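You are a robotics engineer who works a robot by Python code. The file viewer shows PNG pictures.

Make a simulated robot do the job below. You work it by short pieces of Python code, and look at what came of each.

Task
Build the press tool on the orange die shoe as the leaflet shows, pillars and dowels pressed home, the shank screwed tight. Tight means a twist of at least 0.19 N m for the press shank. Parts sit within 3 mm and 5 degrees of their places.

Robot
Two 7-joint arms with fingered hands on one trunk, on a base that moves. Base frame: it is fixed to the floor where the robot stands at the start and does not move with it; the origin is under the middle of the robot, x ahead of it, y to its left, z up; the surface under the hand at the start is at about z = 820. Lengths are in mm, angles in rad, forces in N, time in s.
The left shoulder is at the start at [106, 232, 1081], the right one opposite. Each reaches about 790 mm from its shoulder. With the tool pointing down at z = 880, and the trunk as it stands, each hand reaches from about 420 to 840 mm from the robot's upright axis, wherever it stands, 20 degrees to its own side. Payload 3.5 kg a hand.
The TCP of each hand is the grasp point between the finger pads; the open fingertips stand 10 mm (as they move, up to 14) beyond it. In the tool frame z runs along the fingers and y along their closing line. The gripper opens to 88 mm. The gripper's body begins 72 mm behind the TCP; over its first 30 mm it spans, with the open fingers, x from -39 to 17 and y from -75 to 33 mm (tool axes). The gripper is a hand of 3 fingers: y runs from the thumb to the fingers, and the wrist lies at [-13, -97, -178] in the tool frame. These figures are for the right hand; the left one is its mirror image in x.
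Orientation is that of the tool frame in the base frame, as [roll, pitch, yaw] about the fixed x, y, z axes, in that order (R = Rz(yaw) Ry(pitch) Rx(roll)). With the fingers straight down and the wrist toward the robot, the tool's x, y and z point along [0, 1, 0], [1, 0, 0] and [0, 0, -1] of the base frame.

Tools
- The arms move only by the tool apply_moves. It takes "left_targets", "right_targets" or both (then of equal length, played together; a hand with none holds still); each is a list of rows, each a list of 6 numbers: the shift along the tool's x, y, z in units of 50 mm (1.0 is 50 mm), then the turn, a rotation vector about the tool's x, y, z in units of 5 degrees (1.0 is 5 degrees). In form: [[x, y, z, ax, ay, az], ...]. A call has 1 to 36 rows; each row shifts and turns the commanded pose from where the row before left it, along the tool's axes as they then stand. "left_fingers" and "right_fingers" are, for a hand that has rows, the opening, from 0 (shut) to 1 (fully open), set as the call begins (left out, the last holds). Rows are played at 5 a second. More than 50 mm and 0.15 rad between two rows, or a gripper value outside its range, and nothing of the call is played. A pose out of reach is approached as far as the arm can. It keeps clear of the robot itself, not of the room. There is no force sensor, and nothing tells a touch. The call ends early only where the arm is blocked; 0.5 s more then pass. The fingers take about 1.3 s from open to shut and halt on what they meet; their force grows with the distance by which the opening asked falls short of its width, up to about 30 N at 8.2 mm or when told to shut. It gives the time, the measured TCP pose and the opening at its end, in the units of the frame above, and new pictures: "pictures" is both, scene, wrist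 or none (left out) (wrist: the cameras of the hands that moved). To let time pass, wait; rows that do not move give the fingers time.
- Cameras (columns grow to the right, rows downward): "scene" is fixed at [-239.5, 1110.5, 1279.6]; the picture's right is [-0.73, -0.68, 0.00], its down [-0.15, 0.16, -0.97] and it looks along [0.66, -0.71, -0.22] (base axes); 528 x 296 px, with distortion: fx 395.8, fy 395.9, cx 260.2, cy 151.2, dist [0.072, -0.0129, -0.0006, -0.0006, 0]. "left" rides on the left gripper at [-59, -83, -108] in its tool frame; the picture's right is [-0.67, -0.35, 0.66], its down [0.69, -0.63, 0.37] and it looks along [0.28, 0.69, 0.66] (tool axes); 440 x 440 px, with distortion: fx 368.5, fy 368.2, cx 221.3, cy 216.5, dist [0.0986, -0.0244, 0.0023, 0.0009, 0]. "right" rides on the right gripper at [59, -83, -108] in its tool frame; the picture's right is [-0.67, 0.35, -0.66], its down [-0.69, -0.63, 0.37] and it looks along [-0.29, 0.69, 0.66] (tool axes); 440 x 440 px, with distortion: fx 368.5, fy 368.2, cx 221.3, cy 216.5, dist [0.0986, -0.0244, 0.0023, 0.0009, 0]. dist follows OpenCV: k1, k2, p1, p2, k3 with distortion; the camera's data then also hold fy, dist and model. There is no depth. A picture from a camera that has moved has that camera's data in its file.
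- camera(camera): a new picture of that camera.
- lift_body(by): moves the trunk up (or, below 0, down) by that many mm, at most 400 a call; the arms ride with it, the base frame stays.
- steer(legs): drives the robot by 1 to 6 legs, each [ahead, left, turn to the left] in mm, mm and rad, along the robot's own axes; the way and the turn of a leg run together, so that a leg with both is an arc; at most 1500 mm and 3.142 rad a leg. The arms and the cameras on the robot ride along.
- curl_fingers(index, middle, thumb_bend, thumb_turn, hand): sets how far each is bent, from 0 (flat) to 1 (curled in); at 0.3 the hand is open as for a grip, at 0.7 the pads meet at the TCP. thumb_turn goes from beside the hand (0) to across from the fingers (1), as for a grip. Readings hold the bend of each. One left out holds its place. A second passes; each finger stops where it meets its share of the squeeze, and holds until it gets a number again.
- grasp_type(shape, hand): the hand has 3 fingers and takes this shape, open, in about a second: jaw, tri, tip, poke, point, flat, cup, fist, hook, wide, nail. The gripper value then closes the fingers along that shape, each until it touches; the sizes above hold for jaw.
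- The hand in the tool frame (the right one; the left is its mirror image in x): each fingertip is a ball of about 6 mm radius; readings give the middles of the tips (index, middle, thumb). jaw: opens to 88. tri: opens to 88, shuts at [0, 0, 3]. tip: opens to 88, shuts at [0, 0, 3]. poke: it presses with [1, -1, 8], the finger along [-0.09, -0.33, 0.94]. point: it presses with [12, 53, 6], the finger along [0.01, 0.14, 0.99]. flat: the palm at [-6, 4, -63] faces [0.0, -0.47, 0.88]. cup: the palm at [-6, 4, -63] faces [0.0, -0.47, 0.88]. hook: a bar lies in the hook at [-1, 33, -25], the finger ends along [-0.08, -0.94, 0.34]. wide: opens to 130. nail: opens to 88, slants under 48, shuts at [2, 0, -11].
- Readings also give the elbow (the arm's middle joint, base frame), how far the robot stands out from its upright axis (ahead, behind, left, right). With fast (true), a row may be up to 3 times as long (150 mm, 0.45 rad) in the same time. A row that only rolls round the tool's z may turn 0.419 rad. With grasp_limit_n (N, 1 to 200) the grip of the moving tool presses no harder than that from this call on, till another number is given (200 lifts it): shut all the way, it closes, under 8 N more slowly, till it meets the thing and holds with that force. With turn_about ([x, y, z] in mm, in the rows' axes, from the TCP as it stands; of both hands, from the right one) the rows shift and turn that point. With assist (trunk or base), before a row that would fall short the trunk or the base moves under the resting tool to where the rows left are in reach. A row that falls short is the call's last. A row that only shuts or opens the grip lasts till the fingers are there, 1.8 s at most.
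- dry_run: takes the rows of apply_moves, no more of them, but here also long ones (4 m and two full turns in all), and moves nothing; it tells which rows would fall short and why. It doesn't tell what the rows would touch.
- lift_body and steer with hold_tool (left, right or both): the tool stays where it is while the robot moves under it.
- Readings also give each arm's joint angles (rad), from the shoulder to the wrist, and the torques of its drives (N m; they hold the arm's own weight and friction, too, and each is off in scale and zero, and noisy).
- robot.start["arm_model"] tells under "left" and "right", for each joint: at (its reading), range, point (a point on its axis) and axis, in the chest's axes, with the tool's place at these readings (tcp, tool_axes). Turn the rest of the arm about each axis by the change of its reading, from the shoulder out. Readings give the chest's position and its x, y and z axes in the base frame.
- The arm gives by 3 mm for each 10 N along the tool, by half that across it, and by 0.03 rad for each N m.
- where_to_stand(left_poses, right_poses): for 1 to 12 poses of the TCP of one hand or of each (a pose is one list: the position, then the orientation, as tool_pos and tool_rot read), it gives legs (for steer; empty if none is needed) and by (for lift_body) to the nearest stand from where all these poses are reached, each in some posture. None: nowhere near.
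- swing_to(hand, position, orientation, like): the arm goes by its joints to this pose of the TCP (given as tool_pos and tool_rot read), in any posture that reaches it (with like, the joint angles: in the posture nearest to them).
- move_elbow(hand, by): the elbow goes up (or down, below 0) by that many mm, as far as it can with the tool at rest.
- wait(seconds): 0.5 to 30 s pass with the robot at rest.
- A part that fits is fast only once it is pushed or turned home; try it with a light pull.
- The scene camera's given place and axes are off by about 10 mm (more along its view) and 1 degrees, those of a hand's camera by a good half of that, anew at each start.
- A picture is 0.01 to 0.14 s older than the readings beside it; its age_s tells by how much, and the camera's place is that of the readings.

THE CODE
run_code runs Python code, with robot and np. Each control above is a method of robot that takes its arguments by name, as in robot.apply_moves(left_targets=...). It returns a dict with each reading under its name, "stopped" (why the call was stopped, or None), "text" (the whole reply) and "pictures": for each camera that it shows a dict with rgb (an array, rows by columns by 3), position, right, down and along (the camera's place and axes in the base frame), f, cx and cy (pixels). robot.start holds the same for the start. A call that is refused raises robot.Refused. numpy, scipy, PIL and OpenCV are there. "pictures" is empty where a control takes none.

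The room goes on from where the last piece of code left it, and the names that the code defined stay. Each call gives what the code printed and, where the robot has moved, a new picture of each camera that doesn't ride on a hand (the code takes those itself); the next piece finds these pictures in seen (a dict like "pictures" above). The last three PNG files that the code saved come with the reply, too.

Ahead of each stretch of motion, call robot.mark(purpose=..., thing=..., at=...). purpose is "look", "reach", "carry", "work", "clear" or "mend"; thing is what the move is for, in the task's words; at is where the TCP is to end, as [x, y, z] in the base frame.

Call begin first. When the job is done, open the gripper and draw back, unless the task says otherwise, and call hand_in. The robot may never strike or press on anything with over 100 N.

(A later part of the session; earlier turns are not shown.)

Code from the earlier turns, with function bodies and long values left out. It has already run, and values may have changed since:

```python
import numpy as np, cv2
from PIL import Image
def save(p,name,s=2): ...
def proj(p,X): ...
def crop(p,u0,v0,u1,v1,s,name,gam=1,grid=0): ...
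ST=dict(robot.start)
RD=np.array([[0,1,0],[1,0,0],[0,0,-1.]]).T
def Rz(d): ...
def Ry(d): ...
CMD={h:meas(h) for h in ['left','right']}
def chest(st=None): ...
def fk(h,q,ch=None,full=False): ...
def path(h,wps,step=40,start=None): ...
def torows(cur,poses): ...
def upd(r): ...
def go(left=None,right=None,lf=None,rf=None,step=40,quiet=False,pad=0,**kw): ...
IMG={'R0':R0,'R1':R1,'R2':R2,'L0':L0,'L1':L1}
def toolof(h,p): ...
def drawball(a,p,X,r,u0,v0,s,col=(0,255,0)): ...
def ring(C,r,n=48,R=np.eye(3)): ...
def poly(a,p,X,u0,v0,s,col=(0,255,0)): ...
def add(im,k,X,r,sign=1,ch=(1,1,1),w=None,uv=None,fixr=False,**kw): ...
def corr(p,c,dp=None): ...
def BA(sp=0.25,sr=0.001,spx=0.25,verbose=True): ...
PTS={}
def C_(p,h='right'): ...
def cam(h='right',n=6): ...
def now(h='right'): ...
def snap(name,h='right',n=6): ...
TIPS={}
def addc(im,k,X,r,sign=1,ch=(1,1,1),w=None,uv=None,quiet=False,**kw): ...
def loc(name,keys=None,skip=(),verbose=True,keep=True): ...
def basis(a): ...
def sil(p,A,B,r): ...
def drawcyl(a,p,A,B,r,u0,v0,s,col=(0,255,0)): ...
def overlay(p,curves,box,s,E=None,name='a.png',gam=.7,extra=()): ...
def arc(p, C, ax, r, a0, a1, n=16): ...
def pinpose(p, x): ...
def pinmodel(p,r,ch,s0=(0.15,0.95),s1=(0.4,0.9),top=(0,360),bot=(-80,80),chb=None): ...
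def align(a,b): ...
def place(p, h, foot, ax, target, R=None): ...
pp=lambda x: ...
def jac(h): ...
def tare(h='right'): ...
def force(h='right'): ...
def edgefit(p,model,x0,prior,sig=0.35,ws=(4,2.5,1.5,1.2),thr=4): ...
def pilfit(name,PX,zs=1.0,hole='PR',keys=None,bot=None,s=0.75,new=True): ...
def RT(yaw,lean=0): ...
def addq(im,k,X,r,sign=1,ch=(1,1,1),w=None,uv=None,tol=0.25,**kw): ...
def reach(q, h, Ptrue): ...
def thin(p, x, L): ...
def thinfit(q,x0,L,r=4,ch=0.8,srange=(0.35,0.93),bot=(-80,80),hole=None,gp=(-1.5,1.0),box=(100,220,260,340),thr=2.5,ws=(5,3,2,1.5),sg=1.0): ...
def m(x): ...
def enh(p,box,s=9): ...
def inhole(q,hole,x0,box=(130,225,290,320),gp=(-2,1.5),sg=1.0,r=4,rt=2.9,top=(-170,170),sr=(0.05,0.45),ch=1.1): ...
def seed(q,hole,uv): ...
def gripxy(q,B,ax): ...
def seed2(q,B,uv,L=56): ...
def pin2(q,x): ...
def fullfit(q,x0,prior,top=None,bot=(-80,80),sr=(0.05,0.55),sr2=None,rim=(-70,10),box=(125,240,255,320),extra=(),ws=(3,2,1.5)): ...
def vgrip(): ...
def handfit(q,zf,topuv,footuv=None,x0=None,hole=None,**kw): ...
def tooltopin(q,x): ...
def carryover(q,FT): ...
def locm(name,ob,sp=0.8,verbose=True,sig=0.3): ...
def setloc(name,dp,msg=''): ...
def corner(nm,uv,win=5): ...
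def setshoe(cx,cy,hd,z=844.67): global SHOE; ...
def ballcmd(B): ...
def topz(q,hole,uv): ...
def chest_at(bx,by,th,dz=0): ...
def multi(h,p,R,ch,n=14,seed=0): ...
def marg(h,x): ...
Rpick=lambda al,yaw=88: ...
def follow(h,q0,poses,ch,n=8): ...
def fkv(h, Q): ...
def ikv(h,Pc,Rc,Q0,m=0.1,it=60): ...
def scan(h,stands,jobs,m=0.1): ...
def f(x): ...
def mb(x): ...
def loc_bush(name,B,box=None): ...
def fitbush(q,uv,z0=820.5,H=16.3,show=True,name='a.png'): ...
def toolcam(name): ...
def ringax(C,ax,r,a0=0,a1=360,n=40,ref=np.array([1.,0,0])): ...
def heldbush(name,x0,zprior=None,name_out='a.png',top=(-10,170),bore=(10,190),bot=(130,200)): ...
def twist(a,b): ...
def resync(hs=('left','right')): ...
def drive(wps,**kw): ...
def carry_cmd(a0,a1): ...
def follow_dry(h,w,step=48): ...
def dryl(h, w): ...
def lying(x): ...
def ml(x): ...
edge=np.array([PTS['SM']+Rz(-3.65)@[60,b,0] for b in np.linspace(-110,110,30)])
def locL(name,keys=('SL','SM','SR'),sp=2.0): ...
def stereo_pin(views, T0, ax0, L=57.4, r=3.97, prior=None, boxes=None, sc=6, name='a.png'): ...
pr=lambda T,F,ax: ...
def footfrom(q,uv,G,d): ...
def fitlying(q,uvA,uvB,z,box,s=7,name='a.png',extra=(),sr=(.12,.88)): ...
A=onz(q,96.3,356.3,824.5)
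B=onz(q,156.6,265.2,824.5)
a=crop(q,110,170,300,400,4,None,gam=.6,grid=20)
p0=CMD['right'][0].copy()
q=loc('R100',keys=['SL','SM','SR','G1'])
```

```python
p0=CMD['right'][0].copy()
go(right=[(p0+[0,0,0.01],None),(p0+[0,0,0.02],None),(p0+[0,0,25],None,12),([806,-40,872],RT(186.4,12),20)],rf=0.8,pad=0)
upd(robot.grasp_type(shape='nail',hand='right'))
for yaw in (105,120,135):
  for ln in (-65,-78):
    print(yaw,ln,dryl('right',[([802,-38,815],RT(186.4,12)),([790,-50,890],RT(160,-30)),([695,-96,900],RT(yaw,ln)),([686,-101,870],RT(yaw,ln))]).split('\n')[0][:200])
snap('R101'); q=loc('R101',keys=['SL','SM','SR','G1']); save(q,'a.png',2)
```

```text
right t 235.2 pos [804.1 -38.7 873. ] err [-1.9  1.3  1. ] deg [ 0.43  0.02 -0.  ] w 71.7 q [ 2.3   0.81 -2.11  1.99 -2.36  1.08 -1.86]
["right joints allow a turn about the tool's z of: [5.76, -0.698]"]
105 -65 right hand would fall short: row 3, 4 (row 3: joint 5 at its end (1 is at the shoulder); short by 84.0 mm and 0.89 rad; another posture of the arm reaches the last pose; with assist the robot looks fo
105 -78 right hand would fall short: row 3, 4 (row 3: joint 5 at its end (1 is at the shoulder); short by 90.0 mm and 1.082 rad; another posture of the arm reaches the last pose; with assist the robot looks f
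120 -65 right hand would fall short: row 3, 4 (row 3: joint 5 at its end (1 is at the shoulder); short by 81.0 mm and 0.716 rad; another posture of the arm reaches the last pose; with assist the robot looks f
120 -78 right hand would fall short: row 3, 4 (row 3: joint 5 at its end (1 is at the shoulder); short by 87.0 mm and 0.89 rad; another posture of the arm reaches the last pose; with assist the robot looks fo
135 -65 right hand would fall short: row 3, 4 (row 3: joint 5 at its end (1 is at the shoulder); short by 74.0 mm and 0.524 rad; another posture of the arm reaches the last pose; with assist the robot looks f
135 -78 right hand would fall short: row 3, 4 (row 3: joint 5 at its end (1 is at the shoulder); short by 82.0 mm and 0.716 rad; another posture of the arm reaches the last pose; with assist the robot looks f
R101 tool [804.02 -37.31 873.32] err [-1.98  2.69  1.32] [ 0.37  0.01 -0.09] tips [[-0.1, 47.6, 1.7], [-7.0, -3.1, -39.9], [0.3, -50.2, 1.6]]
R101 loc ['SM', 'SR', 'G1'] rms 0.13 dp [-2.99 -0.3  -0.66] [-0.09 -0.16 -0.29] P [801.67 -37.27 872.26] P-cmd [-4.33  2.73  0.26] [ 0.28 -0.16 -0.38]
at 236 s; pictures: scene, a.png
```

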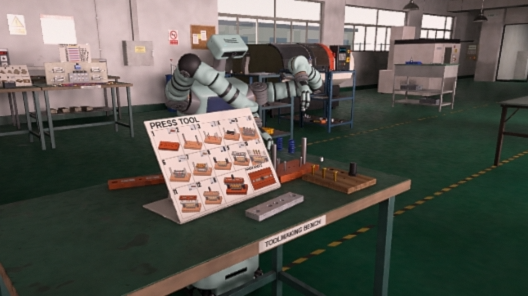

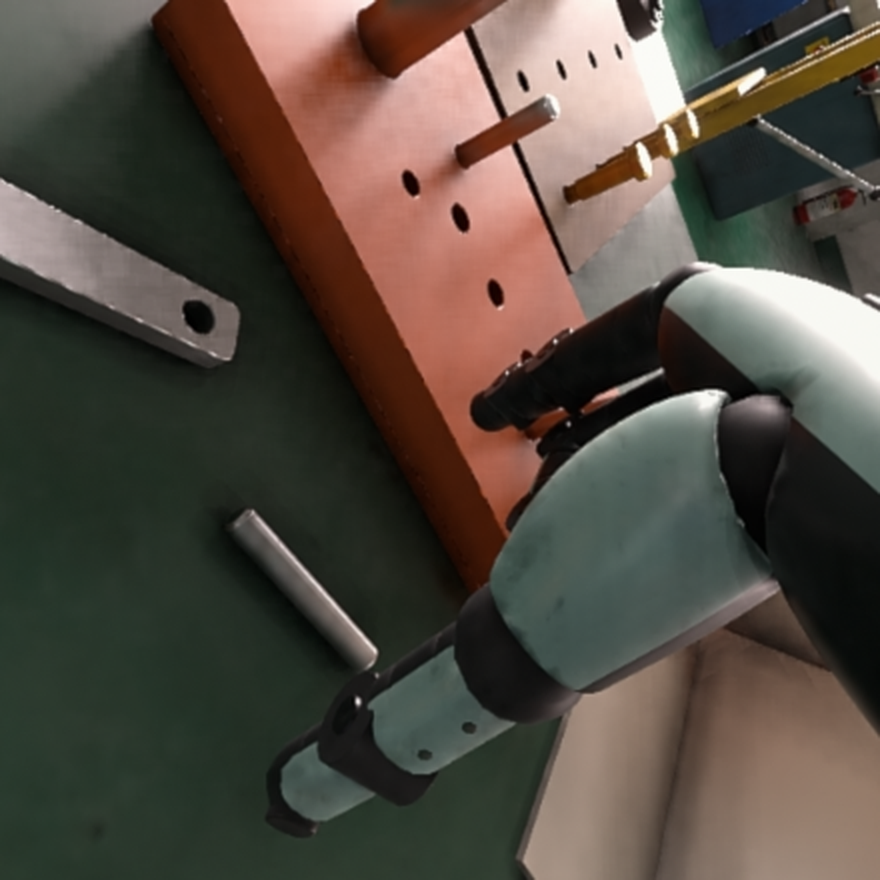

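```python
def chest_now(): return chest()
def solve_all(h,jobs,n=24,m=0.08,ch=None,seed=0):
    cp,cR=ch or chest(); rs=np.random.RandomState(seed); Pc=[];Rc=[];Q0=[]
    for p,R in jobs:
        for i in range(n):
            Pc.append(cR.T@(np.array(p)-cp)); Rc.append(cR.T@R); Q0.append(np.array(ST[h+'_joint angles']) if i==0 else np.r_[np.array([1.8,0.8,-1.5,1.6])+rs.randn(4)*[.4,.4,.5,.3], rs.uniform(-2.7,2.7,3)])
    Q,e=ikv(h,np.array(Pc),np.array(Rc),np.array(Q0),m,it=70); Q=Q.reshape(len(jobs),n,7); e=e.reshape(len(jobs),n); out=[]
    for i in range(len(jobs)):
        sol=[]
        for j in np.argsort([-marg(h,x) for x in Q[i]]):
            if e[i,j]<1 and not any(np.abs(Q[i,j,4:]-o[4:]).max()<1.2 for o in sol): sol.append(Q[i,j])
        out.append(sol)
    return out
H=PTS['DRF']+[0,0,35]; keys=[(yaw,ln) for ln in (-75,-60,60,70) for yaw in range(60,301,20)]
res=solve_all('right',[(H+RT(y,l)@[0,0,11],RT(y,l)) for y,l in keys])
for k,sol in zip(keys,res):
    print(k,[(x.round(1).tolist(),int(fk('right',x,None,True)[2][3][2])) for x in sol])
```

```text
(60, -75) []
(80, -75) [([1.8, 0.2, -1.9, 1.2, 1.5, -2.3, -1.8], 1051), ([1.2, 0.0, -0.9, 1.2, 0.2, -2.3, -2.5], 894), ([1.6, 0.2, -1.5, 1.2, 2.4, 2.5, -0.7], 1000), ([2.1, 0.0, -2.2, 1.2, -2.7, 2.0, 0.0], 1101)]
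(100, -75) [([1.3, 0.3, -1.2, 1.5, 2.1, 2.1, -0.8], 921), ([1.9, 0.4, -1.9, 1.5, 1.1, -2.0, -2.0], 1075), ([0.8, -0.1, -0.5, 1.5, -0.6, -1.5, 2.9], 817), ([2.2, 0.1, -2.4, 1.5, -2.7, 1.6, 0.4], 1148)]
(120, -75) [([1.8, 0.6, -1.9, 1.7, 0.6, -1.6, -2.3], 1068), ([1.0, 0.4, -0.8, 1.7, 2.3, 1.4, -0.9], 856), ([0.7, 0.0, -0.4, 1.7, -0.3, -1.1, 2.5], 801)]
(140, -75) [([0.8, 0.3, -0.5, 1.7, 0.1, -0.9, 2.2], 818), ([1.6, 0.8, -1.7, 1.7, 0.1, -1.1, -2.6], 1046), ([1.8, 0.7, -1.9, 1.7, 2.6, 1.1, 0.1], 1078)]
(160, -75) [([0.9, 0.5, -0.6, 1.6, 0.7, -0.5, 1.7], 865), ([1.6, 0.9, -1.7, 1.6, -0.5, -0.5, -2.4], 1050), ([1.7, 0.9, -1.8, 1.6, 2.3, 0.6, 0.5], 1063), ([1.0, 0.6, -0.7, 1.6, -2.7, 0.5, -1.5], 881)]
(180, -75) [([1.6, 0.8, -1.7, 1.3, 0.9, 0.4, 1.9], 1046), ([1.6, 0.8, -1.8, 1.3, -2.0, -0.4, -1.0], 1050), ([1.1, 0.7, -0.9, 1.3, 2.2, -0.4, 0.5], 928), ([0.9, 0.4, -0.4, 1.3, -1.8, 0.8, -2.9], 864), ([1.3, 0.8, -1.2, 1.3, -0.4, 0.3, 2.9], 974)]
(200, -75) [([1.7, 0.6, -1.8, 0.9, 0.2, 1.1, 2.2], 1036), ([1.2, 0.3, -0.2, 0.8, 2.2, -1.4, 0.4], 907), ([1.7, 0.6, -1.9, 0.9, -2.2, -1.1, -0.4], 1043), ([1.2, 0.3, -0.2, 0.8, -1.8, 1.4, 2.8], 903)]
(220, -75) []
(240, -75) []
(260, -75) []
(280, -75) []
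(300, -75) []
(60, -60) [([1.8, -0.1, -1.8, 0.6, 1.8, -2.4, -2.1], 1034), ([1.6, -0.1, -1.0, 0.6, 2.1, 2.6, -1.1], 987), ([2.0, -0.1, -2.2, 0.6, -2.4, 2.1, -0.5], 1054), ([1.5, -0.3, -0.2, 0.6, -0.0, -2.4, -2.5], 960)]
(80, -60) [([2.0, 0.2, -1.9, 1.2, 1.7, -2.1, -2.1], 1089), ([2.1, 0.1, -2.2, 1.2, -2.5, 1.8, -0.2], 1122), ([1.4, 0.1, -1.0, 1.2, 2.0, 2.5, -1.3], 940)]
(100, -60) [([1.6, 0.4, -1.5, 1.5, 1.0, -2.1, -2.5], 1018), ([2.2, 0.2, -2.3, 1.5, -2.6, 1.5, 0.1], 1162), ([1.6, 0.4, -1.5, 1.5, 2.8, 2.1, -0.7], 1023), ([0.9, -0.3, -0.2, 1.5, -0.5, -1.5, 2.5], 833)]
(120, -60) [([1.9, 0.6, -1.9, 1.7, 0.9, -1.5, -2.5], 1116), ([1.1, 0.4, -0.8, 1.7, 2.5, 1.7, -1.2], 890), ([0.8, -0.2, -0.2, 1.7, -0.2, -1.4, 2.1], 812)]
(140, -60) [([1.0, 0.4, -0.6, 1.7, 0.4, -1.2, 2.3], 865), ([2.2, 0.5, -2.4, 1.7, 0.4, -1.0, -2.2], 1185), ([0.8, 0.1, -0.3, 1.7, 2.8, 1.2, -2.0], 812)]
(160, -60) [([1.2, 0.8, -1.0, 1.6, 0.7, -0.7, 2.2], 957), ([1.9, 0.8, -2.0, 1.6, -0.1, -0.5, -2.6], 1123), ([2.1, 0.7, -2.3, 1.6, 2.5, 0.6, 0.6], 1161), ([1.2, 0.8, -1.0, 1.6, -2.8, 0.7, -1.3], 953)]
(180, -60) [([1.4, 0.8, -1.2, 1.4, 2.0, -0.3, 0.8], 1005), ([1.8, 0.8, -1.8, 1.4, 0.8, 0.2, 2.0], 1089), ([1.9, 0.8, -2.0, 1.4, -1.8, -0.3, -1.2], 1113), ([1.3, 0.8, -1.1, 1.4, -1.5, 0.4, -2.5], 987)]
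(200, -60) [([1.2, 0.5, -0.5, 1.0, 2.1, -1.2, 0.5], 930), ([1.6, 0.7, -1.6, 1.0, -0.3, 0.8, 2.5], 1045), ([1.9, 0.6, -2.2, 1.0, -2.2, -0.9, -0.5], 1096), ([1.4, -0.2, 1.0, 1.0, 2.8, 2.1, 2.2], 931)]
(220, -60) []
(240, -60) []
(260, -60) []
(280, -60) []
(300, -60) []
(60, 60) []
(80, 60) []
(100, 60) []
(120, 60) []
(140, 60) []
(160, 60) []
(180, 60) [([1.9, 0.1, -1.8, 0.9, 1.5, -2.0, 1.4], 1068), ([1.4, -0.1, -0.6, 0.9, 1.9, 2.2, 2.6], 942), ([1.3, -0.2, -0.3, 0.9, -0.2, -2.0, 0.7], 925), ([2.2, -0.1, -2.4, 0.9, -2.1, 1.6, -2.7], 1120)]
(200, 60) [([1.8, 0.3, -1.7, 1.3, 1.2, -1.9, 1.3], 1074), ([1.2, 0.1, -0.7, 1.3, 2.1, 2.0, 2.5], 904), ([1.1, -0.2, -0.4, 1.3, -0.3, -1.7, 0.2], 868), ([2.3, 0.1, -2.4, 1.3, -2.3, 1.3, -2.4], 1170)]
(220, 60) [([1.8, 0.5, -1.6, 1.6, 0.8, -1.6, 1.0], 1064), ([1.1, 0.2, -0.7, 1.6, 2.4, 1.6, 2.4], 883), ([2.3, 0.3, -2.4, 1.6, -2.7, 1.1, -2.2], 1194), ([0.9, -0.3, -0.1, 1.6, -0.3, -1.3, -0.5], 835)]
(240, 60) [([1.1, 0.4, -0.8, 1.7, 0.5, -1.3, -0.0], 892), ([2.2, 0.5, -2.2, 1.7, 0.5, -1.0, 1.4], 1179), ([0.9, 0.2, -0.5, 1.7, 2.8, 1.3, 2.0], 841)]
(260, 60) [([1.1, 0.6, -0.8, 1.7, 0.8, -0.9, -0.5], 913), ([2.0, 0.8, -2.0, 1.7, 0.0, -0.6, 1.1], 1140), ([2.2, 0.6, -2.3, 1.7, 2.6, 0.6, -1.8], 1187)]
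(280, 60) [([1.1, 0.6, -0.6, 1.5, 1.5, -0.9, -1.3], 904), ([1.4, 0.8, -1.2, 1.6, -1.7, 0.4, 1.7], 1004), ([1.7, 0.9, -1.7, 1.6, 0.2, 0.0, 0.2], 1086), ([1.7, 0.9, -1.7, 1.6, 2.8, -0.0, -2.4], 1083)]
(300, 60) [([1.4, 0.8, -1.2, 1.3, -0.9, 0.8, 0.5], 1010), ([1.1, 0.5, -0.4, 1.3, 2.0, -1.3, -1.8], 907), ([1.9, 0.8, -2.0, 1.3, 0.4, 0.7, -0.3], 1119), ([1.8, 0.8, -1.8, 1.3, -2.8, -0.7, -2.8], 1092)]
(60, 70) []
(80, 70) []
(100, 70) []
(120, 70) []
(140, 70) []
(160, 70) []
(180, 70) [([1.6, -0.0, -1.3, 0.8, 0.9, -2.2, 1.2], 997), ([1.5, -0.1, -1.0, 0.8, 2.2, 2.2, 2.7], 974), ([1.4, -0.3, -0.4, 0.7, -0.3, -2.0, 0.7], 931), ([2.1, -0.1, -2.4, 0.8, -2.3, 1.8, -2.9], 1086)]
(200, 70) [([1.8, 0.3, -1.6, 1.3, 1.0, -2.0, 1.3], 1047), ([1.3, 0.2, -1.0, 1.3, 2.2, 2.0, 2.6], 931), ([2.3, -0.0, -2.5, 1.3, -2.4, 1.4, -2.5], 1154), ([1.0, -0.3, -0.3, 1.2, -0.7, -1.5, 0.1], 859)]
(220, 70) [([1.7, 0.5, -1.6, 1.6, 0.7, -1.7, 1.0], 1037), ([1.4, 0.4, -1.3, 1.6, 2.6, 1.7, 2.9], 974), ([2.3, 0.1, -2.5, 1.6, -2.8, 1.2, -2.2], 1185), ([0.8, -0.3, -0.2, 1.5, -0.5, -1.1, -0.5], 825)]
(240, 70) [([1.1, 0.4, -0.8, 1.7, 0.2, -1.2, -0.0], 878), ([0.7, -0.2, -0.1, 1.7, 2.6, 1.0, 1.6], 809), ([2.3, 0.3, -2.5, 1.7, 0.5, -1.1, 1.7], 1194), ([1.4, 0.6, -1.2, 1.7, 2.8, 1.2, 2.9], 973)]
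(260, 70) [([0.9, 0.4, -0.6, 1.7, 0.6, -0.8, -0.7], 857), ([1.8, 0.8, -1.8, 1.7, -0.1, -0.7, 0.9], 1093), ([1.7, 0.8, -1.7, 1.7, 2.8, 0.7, -2.8], 1067)]
(280, 70) [([1.4, 0.9, -1.3, 1.6, 0.8, -0.1, -0.6], 1017), ([1.5, 0.9, -1.5, 1.6, -0.5, -0.1, 0.7], 1036), ([0.9, 0.4, -0.4, 1.6, -2.2, 0.9, 1.1], 855)]
(300, 70) [([1.5, 0.8, -1.3, 1.3, -0.4, 0.6, 0.1], 1019), ([1.1, 0.5, -0.5, 1.3, -1.7, 1.1, 0.5], 896), ([1.1, 0.6, -0.6, 1.3, 2.1, -1.0, -2.1], 906), ([1.9, 0.8, -2.1, 1.3, -2.0, -0.8, 2.8], 1114), ([2.1, 0.6, -2.4, 1.3, 1.0, 1.0, -0.9], 1145)]
at 236 s; pictures: none, as the robot has not moved
```

```python
for yaw in (85,92,100):
  for ln in (-68,-78):
    print(yaw,ln,dryl('right',[([802,-38,815],RT(186.4,12)),([790,-50,870],RT(130,0)),([770,-70,890],RT(yaw,-45)),([690,-96,900],RT(yaw,ln)),([684,-96,870],RT(yaw,ln))]).split('\n')[0][:160])
print(q['P'])
q=loc('R101',keys=['SM','SR'])
A,B,ax=fitlying(q,(120.5,259),(183,330),824.5,(95,235,215,355))
```

```text
85 -68 every row is in reach
85 -78 every row is in reach
92 -68 every row is in reach
92 -78 every row is in reach
100 -68 every row is in reach
100 -78 every row is in reach
[801.67 -37.27 872.26]
R101 loc ['SM', 'SR'] rms 0.05 dp [-0.16  0.17 -0.15] [ 0.01 -0.01 -0.01] P [803.88 -37.1  873.17] P-cmd [-2.12  2.9   1.17] [ 0.38  0.   -0.1 ]
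[803.56 -54.08 824.5 ] [797.12   2.19 824.5 ] 56.6 96.5 [0.09 0.18 0.09 0.08] 0.19
at 236 s; pictures: scene, a.png
```

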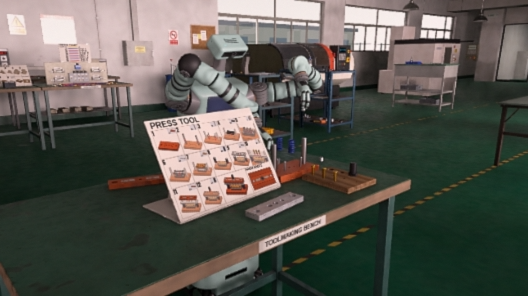

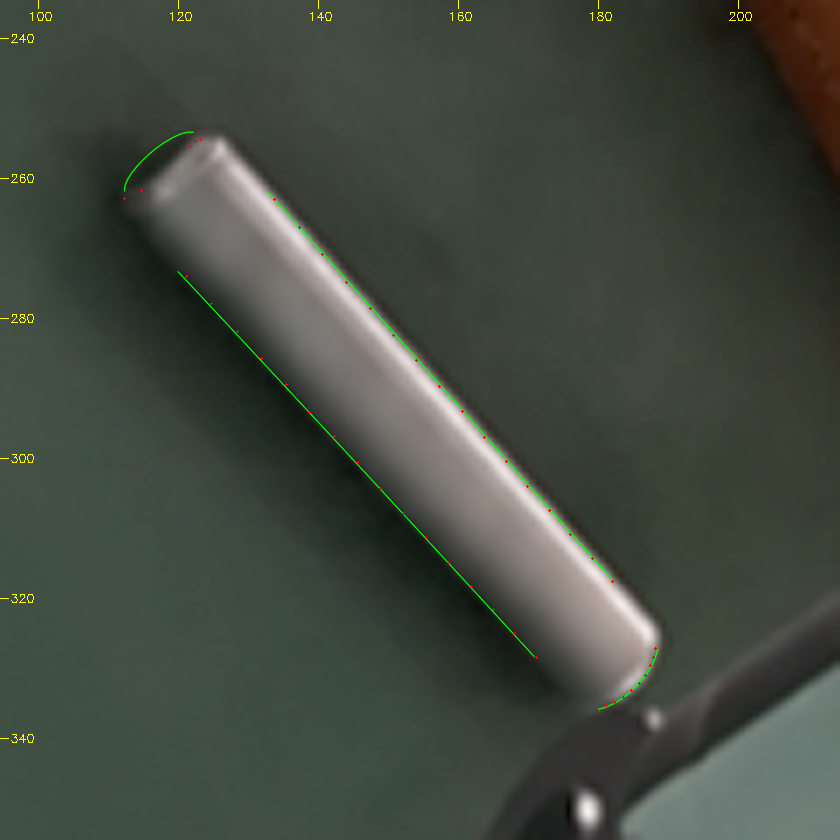

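```python
GD=B-ax*35; R_=RT(186.5,12)
robot.mark(purpose='reach',thing='dowel (far right)',at=(GD-R_@[1.5,0,-11]).tolist())
tg=reach(q,'right',GD+[0,0,11]-R_@[1.5,0,-11]); print(tg)
go(right=[(tg+[0,0,22],R_,7),(tg,R_,8)],rf=0.22,grasp_limit_n=200,pad=1)
snap('R102'); q=loc('R102',keys=['G1'])
print('grip in tool',q['R'].T@(GD-q['P']), ST['right_bend'])
a=crop(q,130,170,330,400,4,None,gam=.6,grid=20)
for t in TIPS['R102'][[0,2]]: drawball(a,q,q['P']+q['R']@t,6,130,170,4)
for o in sil(q,A,B,4): poly(a,q,np.array([A+o,B+o]),130,170,4,(0,255,255))
Image.fromarray(a).save('a.png')
```

```text
[802.79 -31.75 823.88]
right t 238.2 pos [799.9 -29.9 825.7] err [-2.89  1.85  1.82] deg [ 0.38  0.01 -0.22] w 18.6 q [ 2.19  0.77 -2.13  1.96 -2.5   1.06 -1.77]
["right joints allow a turn about the tool's z of: [5.76, -0.698]"]
R102 tool [798.93 -30.16 825.67] err [-3.86  1.59  1.79] [ 0.32  0.02 -0.21] tips [[2.4, 13.8, -11.1], [-8.2, -2.6, -39.4], [2.6, -15.8, -11.8]]
R102 loc ['G1'] rms 0.01 dp [-0.13  0.95  0.18] [ 0.04  0.02 -0.04] P [798.82 -29.07 825.93] P-cmd [-3.97  2.68  2.04] [ 0.35  0.04 -0.26]
grip in tool [ 3.95 -1.88  0.59] [0.73, 0.93, 0.5, 1.0]
at 238 s; pictures: scene, a.png
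```

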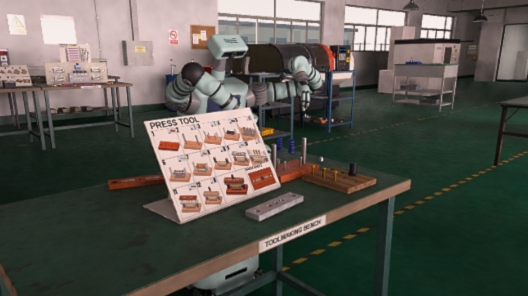

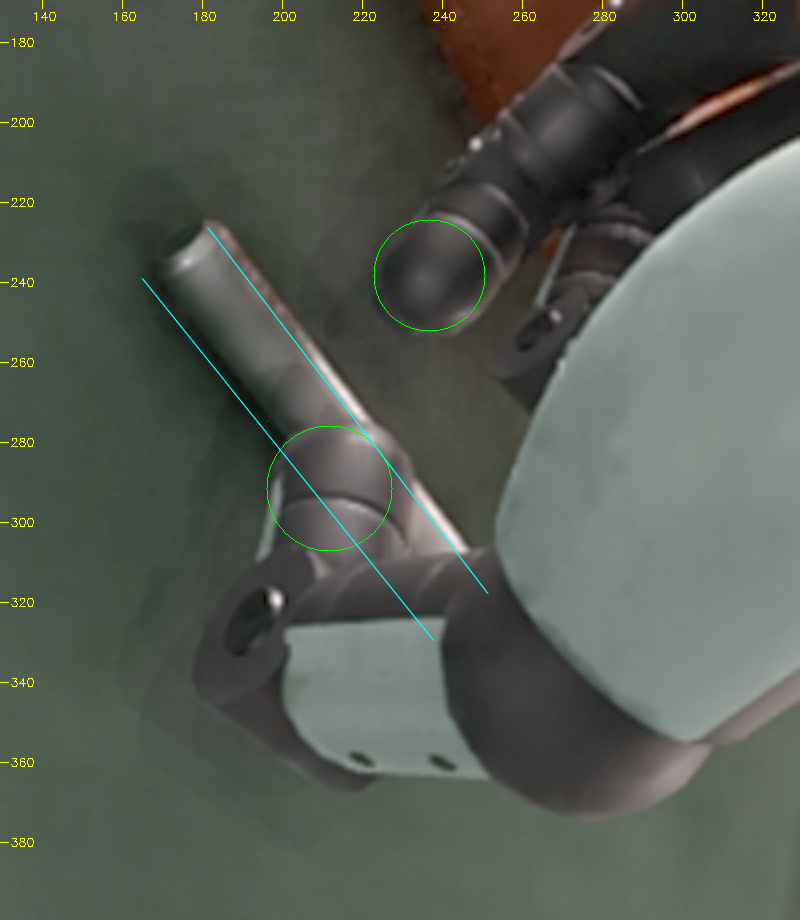

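```python
tare()
go(right=[(CMD['right'][0]+[0.3,0,-10.0],None,5)],pad=0); F=force()
for i in range(3):
    if F[2]<-2.0: break
    go(right=[(CMD['right'][0]+[0,0,-1.3],None,5)],pad=0); F=force()
snap('R103'); q=loc('R103',keys=['G1'])
print('grip in tool',q['R'].T@(GD-q['P']), ST['right_bend'])
a=crop(q,130,170,330,400,4,None,gam=.6,grid=20)
for t in TIPS['R103'][[0,2]]: drawball(a,q,q['P']+q['R']@t,6,130,170,4)
for o in sil(q,A,B,4): poly(a,q,np.array([A+o,B+o]),130,170,4,(0,255,255))
Image.fromarray(a).save('a.png')
```

```text
right t 239.2 pos [801.  -30.7 816.9] err [-2.09  1.05  3.02] deg [ 0.25  0.12 -0.3 ] w 19.2 q [ 2.17  0.76 -2.14  1.95 -2.53  1.07 -1.75]
["right joints allow a turn about the tool's z of: [5.76, -0.698]"]
force on thing ~ [ 0.5 -0.4 -2.9] dtau [-1.35 -0.55 -0.64  0.86  0.15 -0.11  0.03]
R103 tool [802.05 -30.54 816.36] err [-1.04  1.21  2.48] [ 0.3   0.09 -0.24] tips [[1.3, 15.9, -11.0], [-6.0, -2.9, -39.1], [1.9, -16.1, -10.3]]
R103 loc ['G1'] rms 0.02 dp [-0.82  1.09  1.4 ] [ 0.04  0.09 -0.05] P [801.13 -29.3  817.97] P-cmd [-1.97  2.45  4.09] [ 0.34  0.18 -0.29]
grip in tool [ 1.79  0.4  -7.07] [0.71, 0.93, 0.5, 1.0]
at 239 s; pictures: scene, a.png
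```

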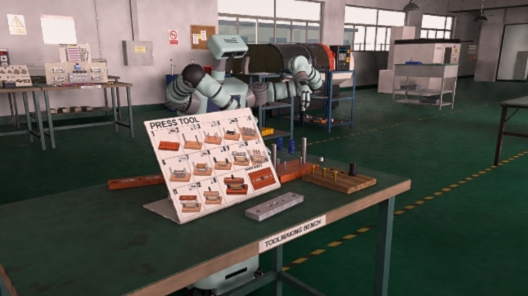

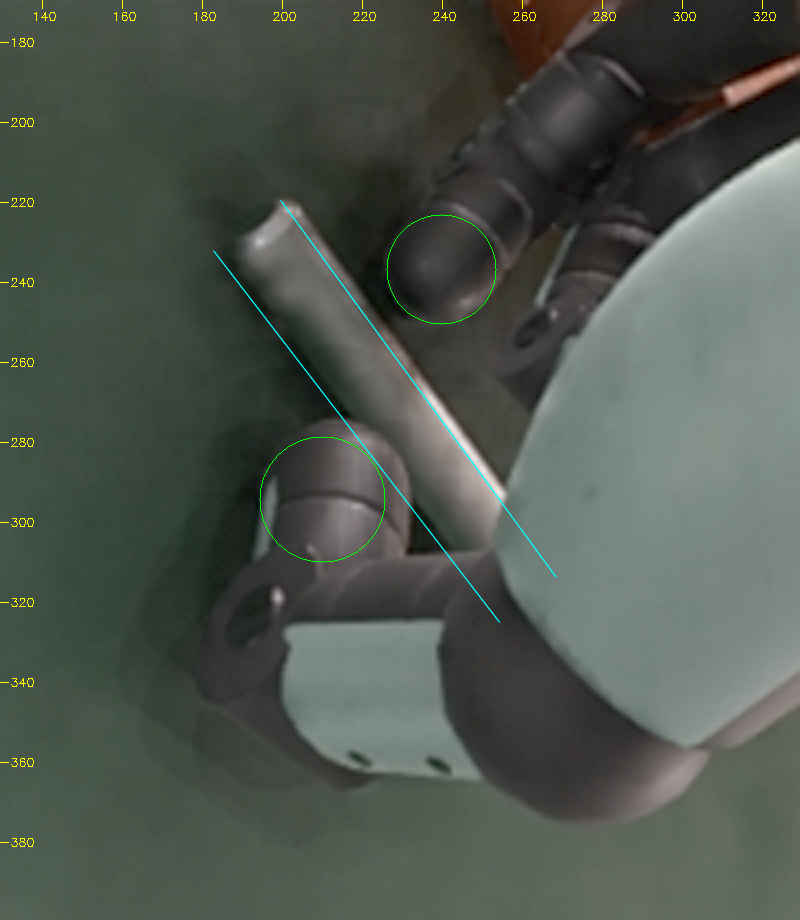

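```python
go(right=[(CMD['right'][0]+[0,0,-0.8],None)],rf=0.0,grasp_limit_n=5,pad=2); force(); print(ST['right_bend'])
q=snap('R104',n=3); a=crop(q,150,190,310,380,4,None,gam=.6,grid=20)
robot.mark(purpose='carry',thing='dowel (far right)',at=[684,-96,872])
go(right=[(CMD['right'][0]+[0,0,11],None,6)],pad=1); print(ST['right_bend'])
snap('R105'); q=loc('R105',keys=['G1']); b=crop(q,150,190,310,380,4,None,gam=.6,grid=20); Image.fromarray(np.hstack([a,b])).save('a.png')
```

```text
right t 240.5 pos [801.1 -31.4 815.8] err [-1.99  0.35  2.72] deg [ 0.26  0.06 -0.26] w 5.3 q [ 2.16  0.76 -2.14  1.95 -2.53  1.06 -1.75]
["right joints allow a turn about the tool's z of: [5.76, -0.698]"]
force on thing ~ [ 0.5 -0.2 -3.9] dtau [-1.84 -1.21 -0.96  1.08  0.14  0.06  0.03]
[0.75, 0.94, 0.5, 1.0]
R104 tool [801.09 -32.17 815.8 ] err [-2.   -0.42  2.72] [ 0.33 -0.04 -0.19] tips [[3.0, 5.7, -10.8], [-6.3, -3.1, -42.0], [1.8, -9.5, -12.1]]
right t 241.4 pos [800.9 -30.4 824.8] err [-2.19  1.35  0.72] deg [ 0.26 -0.   -0.22] w 2.7 q [ 2.19  0.77 -2.13  1.96 -2.5   1.06 -1.77]
["right joints allow a turn about the tool's z of: [5.76, -0.698]"]
[0.75, 0.98, 0.5, 1.0]
R105 tool [800.83 -31.53 825.51] err [-2.26  0.22  1.43] [ 0.27 -0.04 -0.22] tips [[3.5, 5.9, -9.7], [-7.4, -2.8, -44.6], [2.9, -9.9, -11.1]]
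R105 loc ['G1'] rms 0.02 dp [-0.72  1.7   1.  ] [ 0.05  0.08 -0.06] P [800.05 -29.63 826.72] P-cmd [-3.05  2.12  2.64] [ 0.32  0.04 -0.28]
at 241 s; pictures: scene, a.png
```

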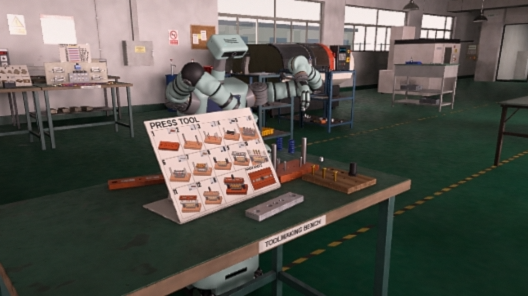

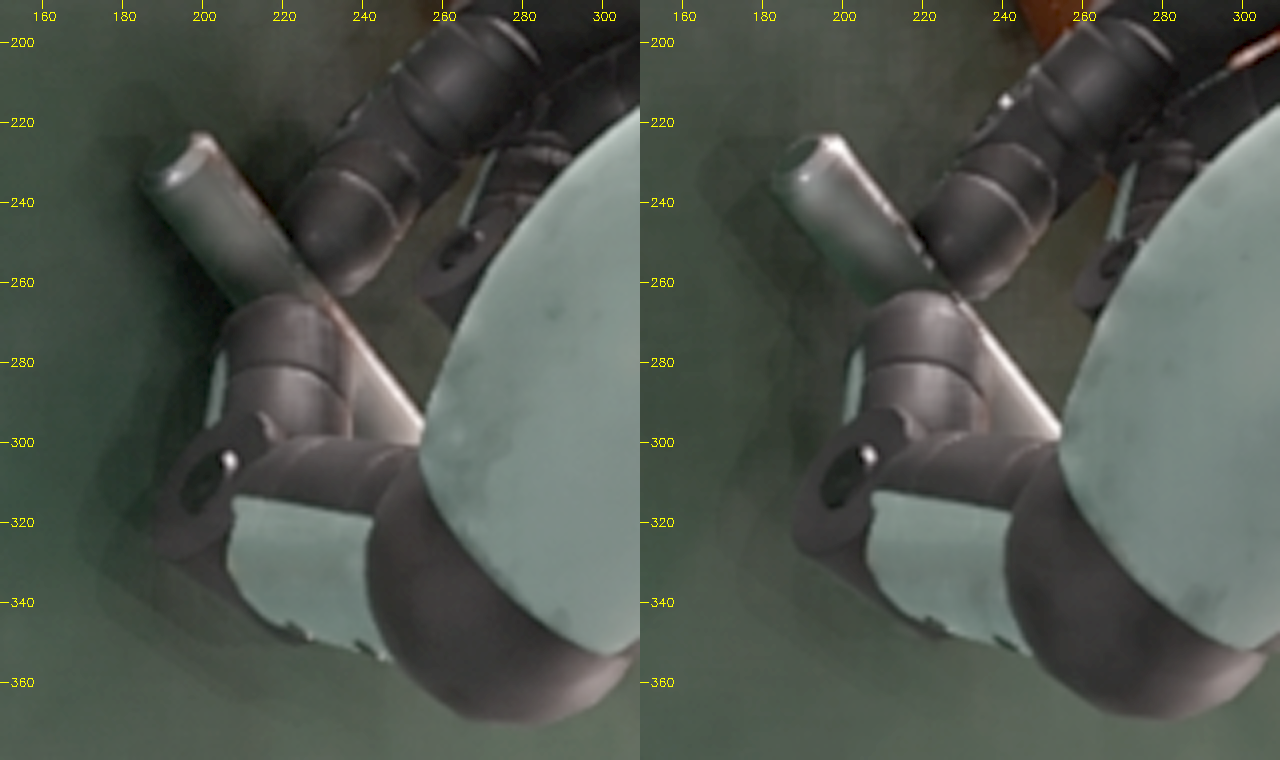

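```python
upd(robot.wait(seconds=3)); print(ST['right_bend'],ST['right_gripper_width'])
q=snap('R106'); a=crop(IMG['R105'],150,190,310,380,4,None,gam=.6,grid=20); b=crop(q,150,190,310,380,4,None,gam=.6,grid=20); Image.fromarray(np.hstack([a,b])).save('a.png')
```

```text
[0.75, 0.97, 0.5, 1.0] 3.0
R106 tool [800.63 -31.61 825.43] err [-2.47  0.14  1.35] [ 0.27 -0.03 -0.23] tips [[3.5, 5.9, -9.7], [-7.4, -2.8, -44.6], [2.9, -9.9, -11.1]]
at 244 s; pictures: scene, a.png
```

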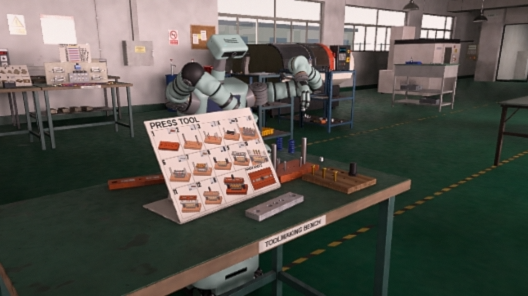

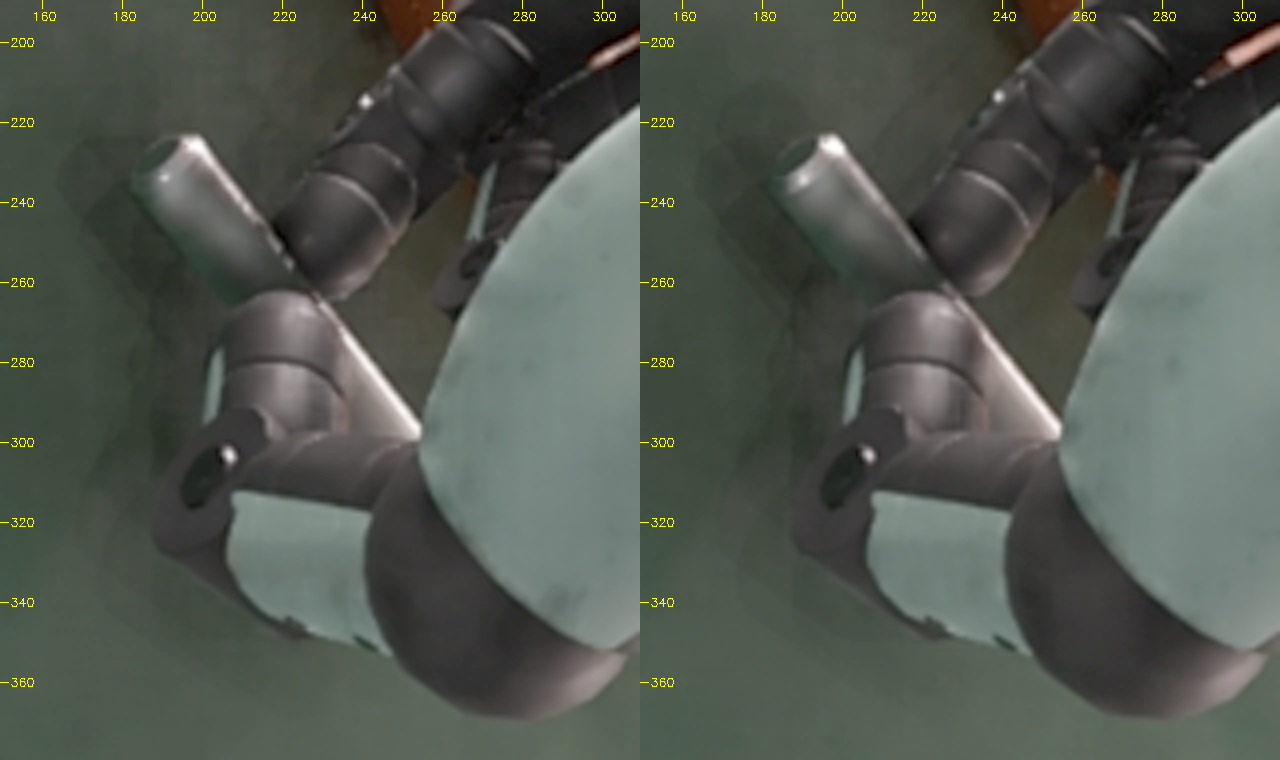

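```python
def virt2(h,P_,R_):
    raw=IMG['L17' if h=='left' else 'R106']; tc=toolcam('L17' if h=='left' else 'R106'); p=dict(tc); p['position']=np.array(P_)+R_@tc['position']
    for k in ('right','down','along'): p[k]=R_@tc[k]
    return p
H=PTS['DRF']; c=[]
for x in range(640,790,20):
  for y in (-330,-310,-290):
    for z in (900,930):
      for psi in (105,115,125,135):
        for pit in (0,-15,-30):
            R_=Rz(psi)@Ry(pit)@RD; p=virt2('left',[x,y,z],R_); d=p['position']-H; az=np.degrees(np.arctan2(d[1],d[0]))%360; el=np.degrees(np.arctan2(d[2],np.hypot(*d[:2])))
            U=proj(p,[H,H+[0,0,50],PTS['SM'],PTS['SR']])
            if 268<az<286 and el<27 and (U>12).all() and (U<428).all() and ((U[:,0]>262)|(U[:,1]<125)|((U[:,1]<U[:,0]-15))).all(): c.append(((x,y,z,psi,pit),az,el,np.linalg.norm(d),U[0].round(),R_))
cp,cR=chest(); Q,e=ikv('left',np.array([cR.T@(np.array(k[0][:3])-cp) for k in c]),np.array([cR.T@k[5] for k in c]),np.tile(ST['left_joint angles'],(len(c),1)),m=0.2)
good=[(k,Q[i]) for i,k in enumerate(c) if e[i]<1]
good.sort(key=lambda g:np.linalg.norm(np.array(g[0][0][:3])-CMD['left'][0])+3*abs(g[0][0][3]-150)+2*abs(g[0][0][4]))
for k,x in good[:10]: print(k[0],round(k[1]),round(k[2]),round(k[3]),k[4],x.round(1))
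print(len(c),len(good))
```

```text
(700, -330, 930, 105, -15) 286 26 373 [285. 130.] [ 1.1  1.  -0.4  1.5  2.2 -1.5 -0.3]
(680, -330, 900, 115, -15) 286 23 345 [319.  64.] [ 1.   1.  -0.4  1.5  2.  -1.3 -0.2]
(680, -330, 930, 105, -15) 283 27 369 [301. 116.] [ 1.1  1.  -0.4  1.4  2.2 -1.5 -0.3]
(660, -290, 900, 115, -15) 284 27 305 [345.  73.] [ 1.1  0.9 -0.4  1.4  1.9 -1.3 -0.2]
(700, -330, 900, 105, -15) 286 22 361 [264. 110.] [ 1.   1.  -0.4  1.5  2.1 -1.4 -0.3]
(700, -330, 930, 105, -30) 286 21 377 [332. 176.] [ 0.9  1.  -0.2  1.5  2.3 -1.3 -0.5]
(660, -310, 930, 115, -30) 284 24 338 [414. 131.] [ 1.   0.9 -0.3  1.4  2.  -1.1 -0.4]
(660, -330, 930, 115, -30) 283 22 356 [412. 119.] [ 1.   0.9 -0.3  1.4  2.1 -1.2 -0.4]
(660, -290, 930, 115, -30) 285 25 320 [415. 143.] [ 1.   0.9 -0.3  1.5  2.  -1.1 -0.3]
(680, -310, 900, 105, -15) 283 24 338 [283. 105.] [ 1.1  0.9 -0.4  1.4  2.1 -1.5 -0.3]
43 43
at 244 s; pictures: none, as the robot has not moved
```

```python
LD=56.3
def heldpin(name,x0,prior,name_out='a.png'):
    p=toolcam(name)
    def geo(x):
        u=np.array([-1,x[3],x[4]]); u/=np.linalg.norm(u); return x[:3],u
    def m(x):
        T,u=geo(x); F=T+u*LD; ss=sil(p,T,F,3.97); up,lo=(ss if proj(p,T+ss[0])[0,0]>proj(p,T+ss[1])[0,0] else ss[::-1])
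        return [T+up+np.linspace(2.5,13,8)[:,None]*u,T+up+np.linspace(24,36,8)[:,None]*u,T+lo+np.linspace(2.5,14,8)[:,None]*u,arc(p,T,-u,2.9,-170,170,16)]
    x,sd,E,e=edgefit(p,m,x0,lambda x:prior(*geo(x)),thr=2.5,ws=(3,2,1.5)); T,u=geo(x); print(name,'top',T,'u',u.round(3),'grip',T+21*u,'foot',T+LD*u,'e',round(e,2))
    overlay(p,m(x),(165,205,275,315),6,E,name=name_out); return x
u0=np.array([-0.978,0,0.208]); G0=np.array([2.3,-2,-8.3]); x0=np.r_[G0-21*u0,0,0.212]
x104=heldpin('R104',x0,lambda T,u:np.r_[(u[2]-0.208)/0.004,(T+21*u-G0)/[1.5,1.0,0.5]])
G1_=x104[:3]+21*np.array([-1,x104[3],x104[4]])/np.linalg.norm([-1,x104[3],x104[4]])
x106=heldpin('R106',x104,lambda T,u:np.r_[(u[2]-0.208)/0.05,(u[1]-x104[3])/0.03,(T+21*u-G1_)/[0.7,0.7,0.5]],'b.png')
```

```text
R104 top [ 22.73  -1.59 -13.03] u [-0.98  0.02  0.21] grip [ 2.18 -1.2  -8.69] foot [-32.35  -0.53  -1.38] e 0.19
R106 top [ 23.4   -1.91 -12.1 ] u [-0.98  0.01  0.18] grip [ 2.76 -1.72 -8.25] foot [-31.94  -1.4   -1.78] e 0.13
at 244 s; pictures: a.png, b.png
```

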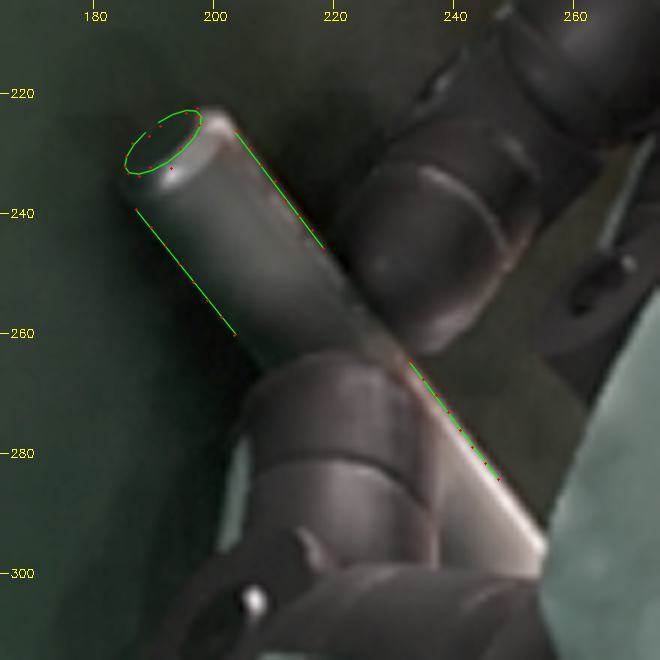

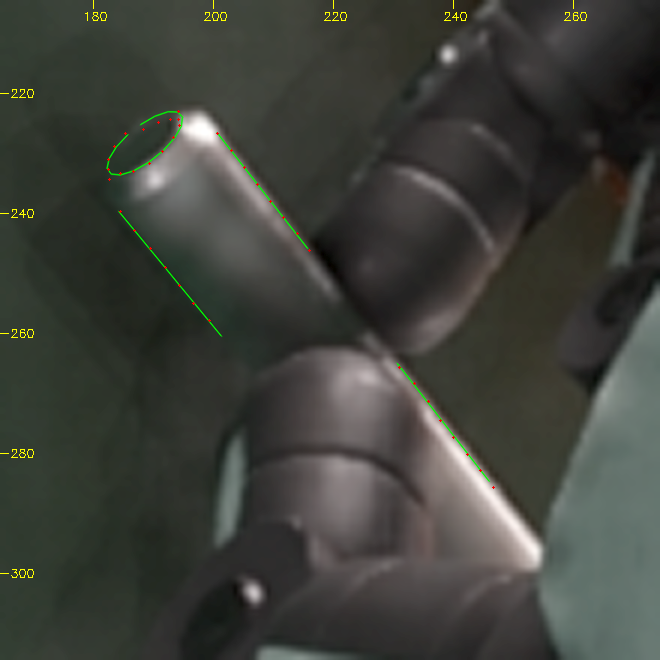

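```python
Ft=np.array([-31.94,-1.4,-1.78]); RI=RT(92,-79.4); off=np.array([2.0,-1.5,-2.0])
tg=PTS['DRF']+[0,0,12]-RI@Ft+off; print(tg)
wr=[([800,-42,852],RT(160,6),25),([792,-55,872],RT(122,-8),25),([775,-75,892],RT(95,-48),25),([735,-90,897],RT(92,-76),25),(tg,RI,18)]
wl=[([680,-310,900],Rz(105)@Ry(-15)@RD,14)]
pr_=path('right',wr); pl_=path('left',wl); n=max(len(pr_),len(pl_)); pr_+=[pr_[-1]]*(n-len(pr_)); pl_+=[pl_[-1]]*(n-len(pl_))
t=robot.dry_run(left_targets=torows(CMD['left'],pl_),right_targets=torows(CMD['right'],pr_))['text']; print(n,t)
if t.startswith('every'):
    go(right=wr,left=wl,pad=0)
    snap('R107'); q=loc('R107',keys=['SL','SM','SR']); save(q,'a.png',2)
    ql=snap('L18','left'); save(ql,'b.png',2)
```

```text
[689.43 -96.89 885.74]
24 every row is in reach
left fingertips at the last pose, as now bent (base frame): [[682.0, -300.0, 900.0], [668.0, -304.0, 900.0], [683.0, -324.0, 895.0]]
right fingertips at the last pose, as now bent (base frame): [[697.0, -90.0, 892.0], [733.0, -98.0, 888.0], [698.0, -106.0, 891.0]]
left t 250.3 pos [ 678.5 -313.1  901.5] err [-1.5 -3.1  1.5] deg [ 0.06 -0.04  0.22] w 9.3 q [ 1.08  0.92 -0.38  1.39  2.1  -1.46 -0.31]
right t 250.3 pos [686.3 -95.4 886. ] err [-3.13  1.49  0.26] deg [ 0.62  0.11 -0.28] w 2.3 q [ 2.17  0.09 -2.34  1.42 -2.79  1.85  0.27]
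["left joints allow a turn about the tool's z of: [1.222, -2.443]", "right joints allow a turn about the tool's z of: [4.887, 0.0]"]
R107 tool [686.28 -94.96 887.62] err [-3.15  1.93  1.88] [ 0.64  0.03 -0.1 ] tips [[3.5, 5.9, -9.7], [-7.4, -2.8, -44.6], [2.4, -9.4, -11.3]]
R107 loc [] rms None dp [0. 0. 0.] [0. 0. 0.] P [686.28 -94.96 887.62] P-cmd [-3.15  1.93  1.88] [ 0.64  0.03 -0.1 ]
L18 tool [ 678.   -312.72  901.59] err [-2.   -2.72  1.59] [-0.19  0.08  0.18] tips [[-5.1, 10.8, 4.1], [9.2, 10.4, 4.0], [-0.6, -13.8, 2.8]]
at 250 s; pictures: scene, a.png, b.png
```

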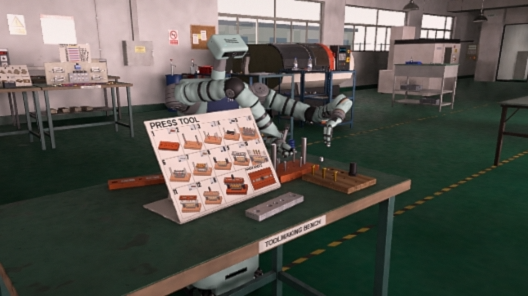

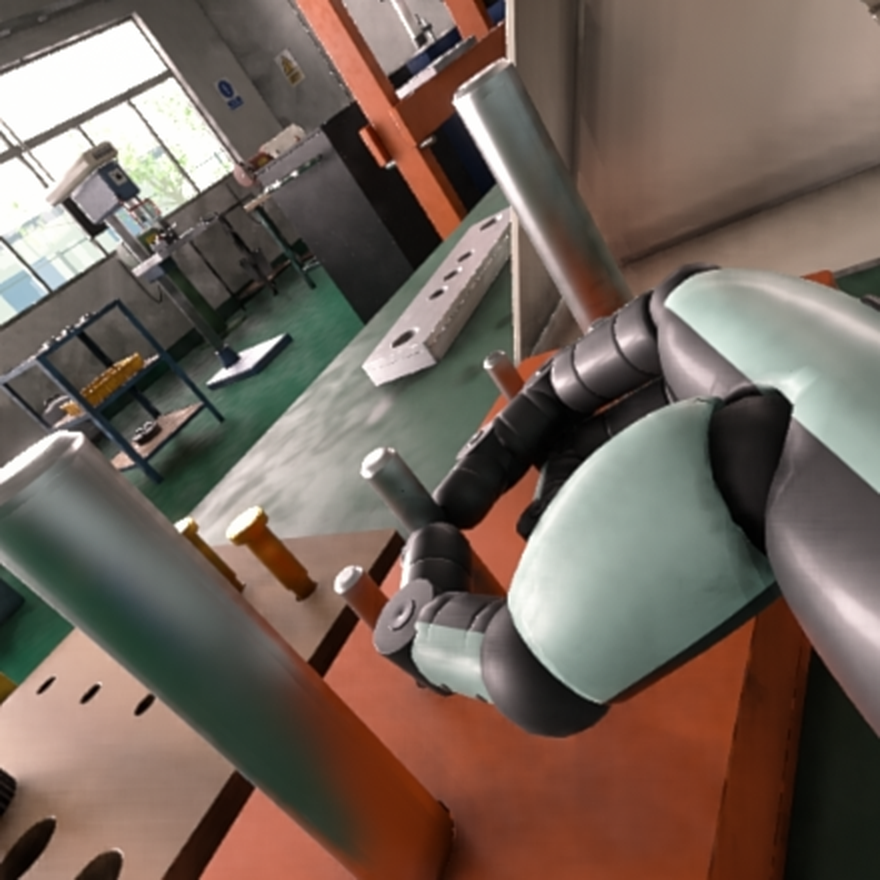

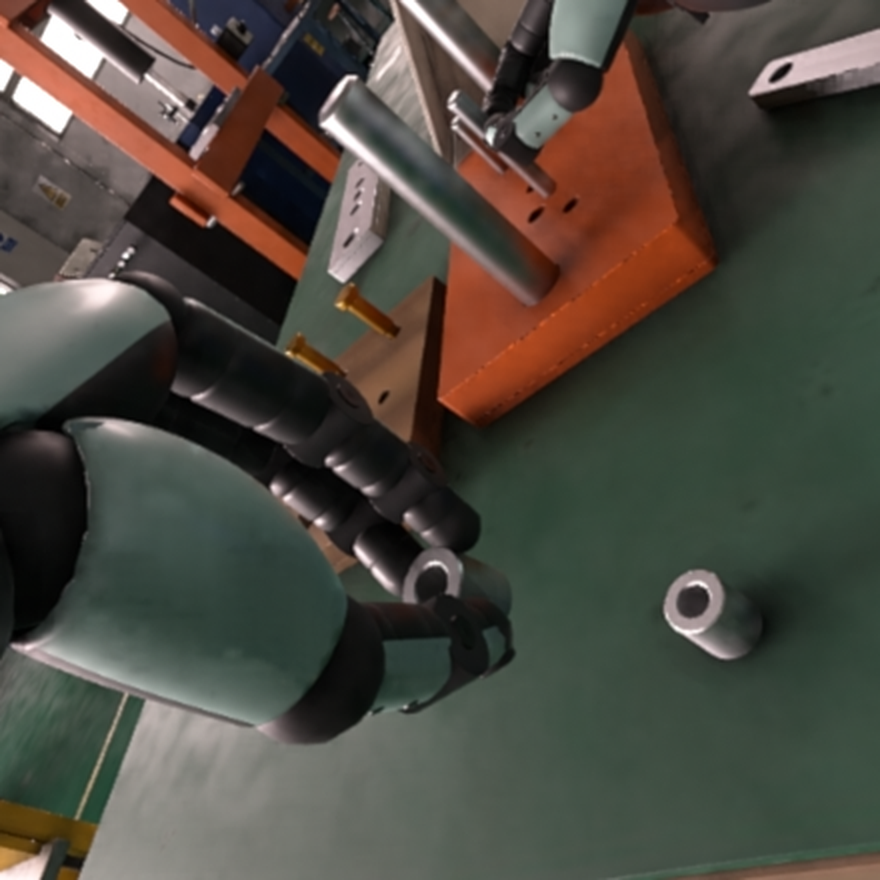

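```python
qr=C_(IMG['R107'])
tops={k:PTS[k]+[0,0,36.4] for k in ['DRN','DLN','DLF']}; tops.update({k:PTS[k]+[0,0,104.6] for k in ['PL','PR']})
cs=[ring(v,2.9) for k,v in tops.items() if k[0]=='D']+[ring(v,9) for k,v in tops.items() if k[0]=='P']+[ring(PTS['P3'],7.6),ring(PTS['PR'],10),edge]
overlay(qr,cs,(100,160,280,340),6,name='a.png')
cs2=cs+[ring(PTS['DRF'],4.1),ring(PTS['SR'],4.8),ring(PTS['SM'],4.8),ring(PTS['G1'],4.1)]
overlay(ql,cs2,(200,20,320,160),8,name='b.png')
overlay(qr,cs,(0,0,440,440),2,name='c.png')
```

```text
at 250 s; pictures: a.png, b.png, c.png
```

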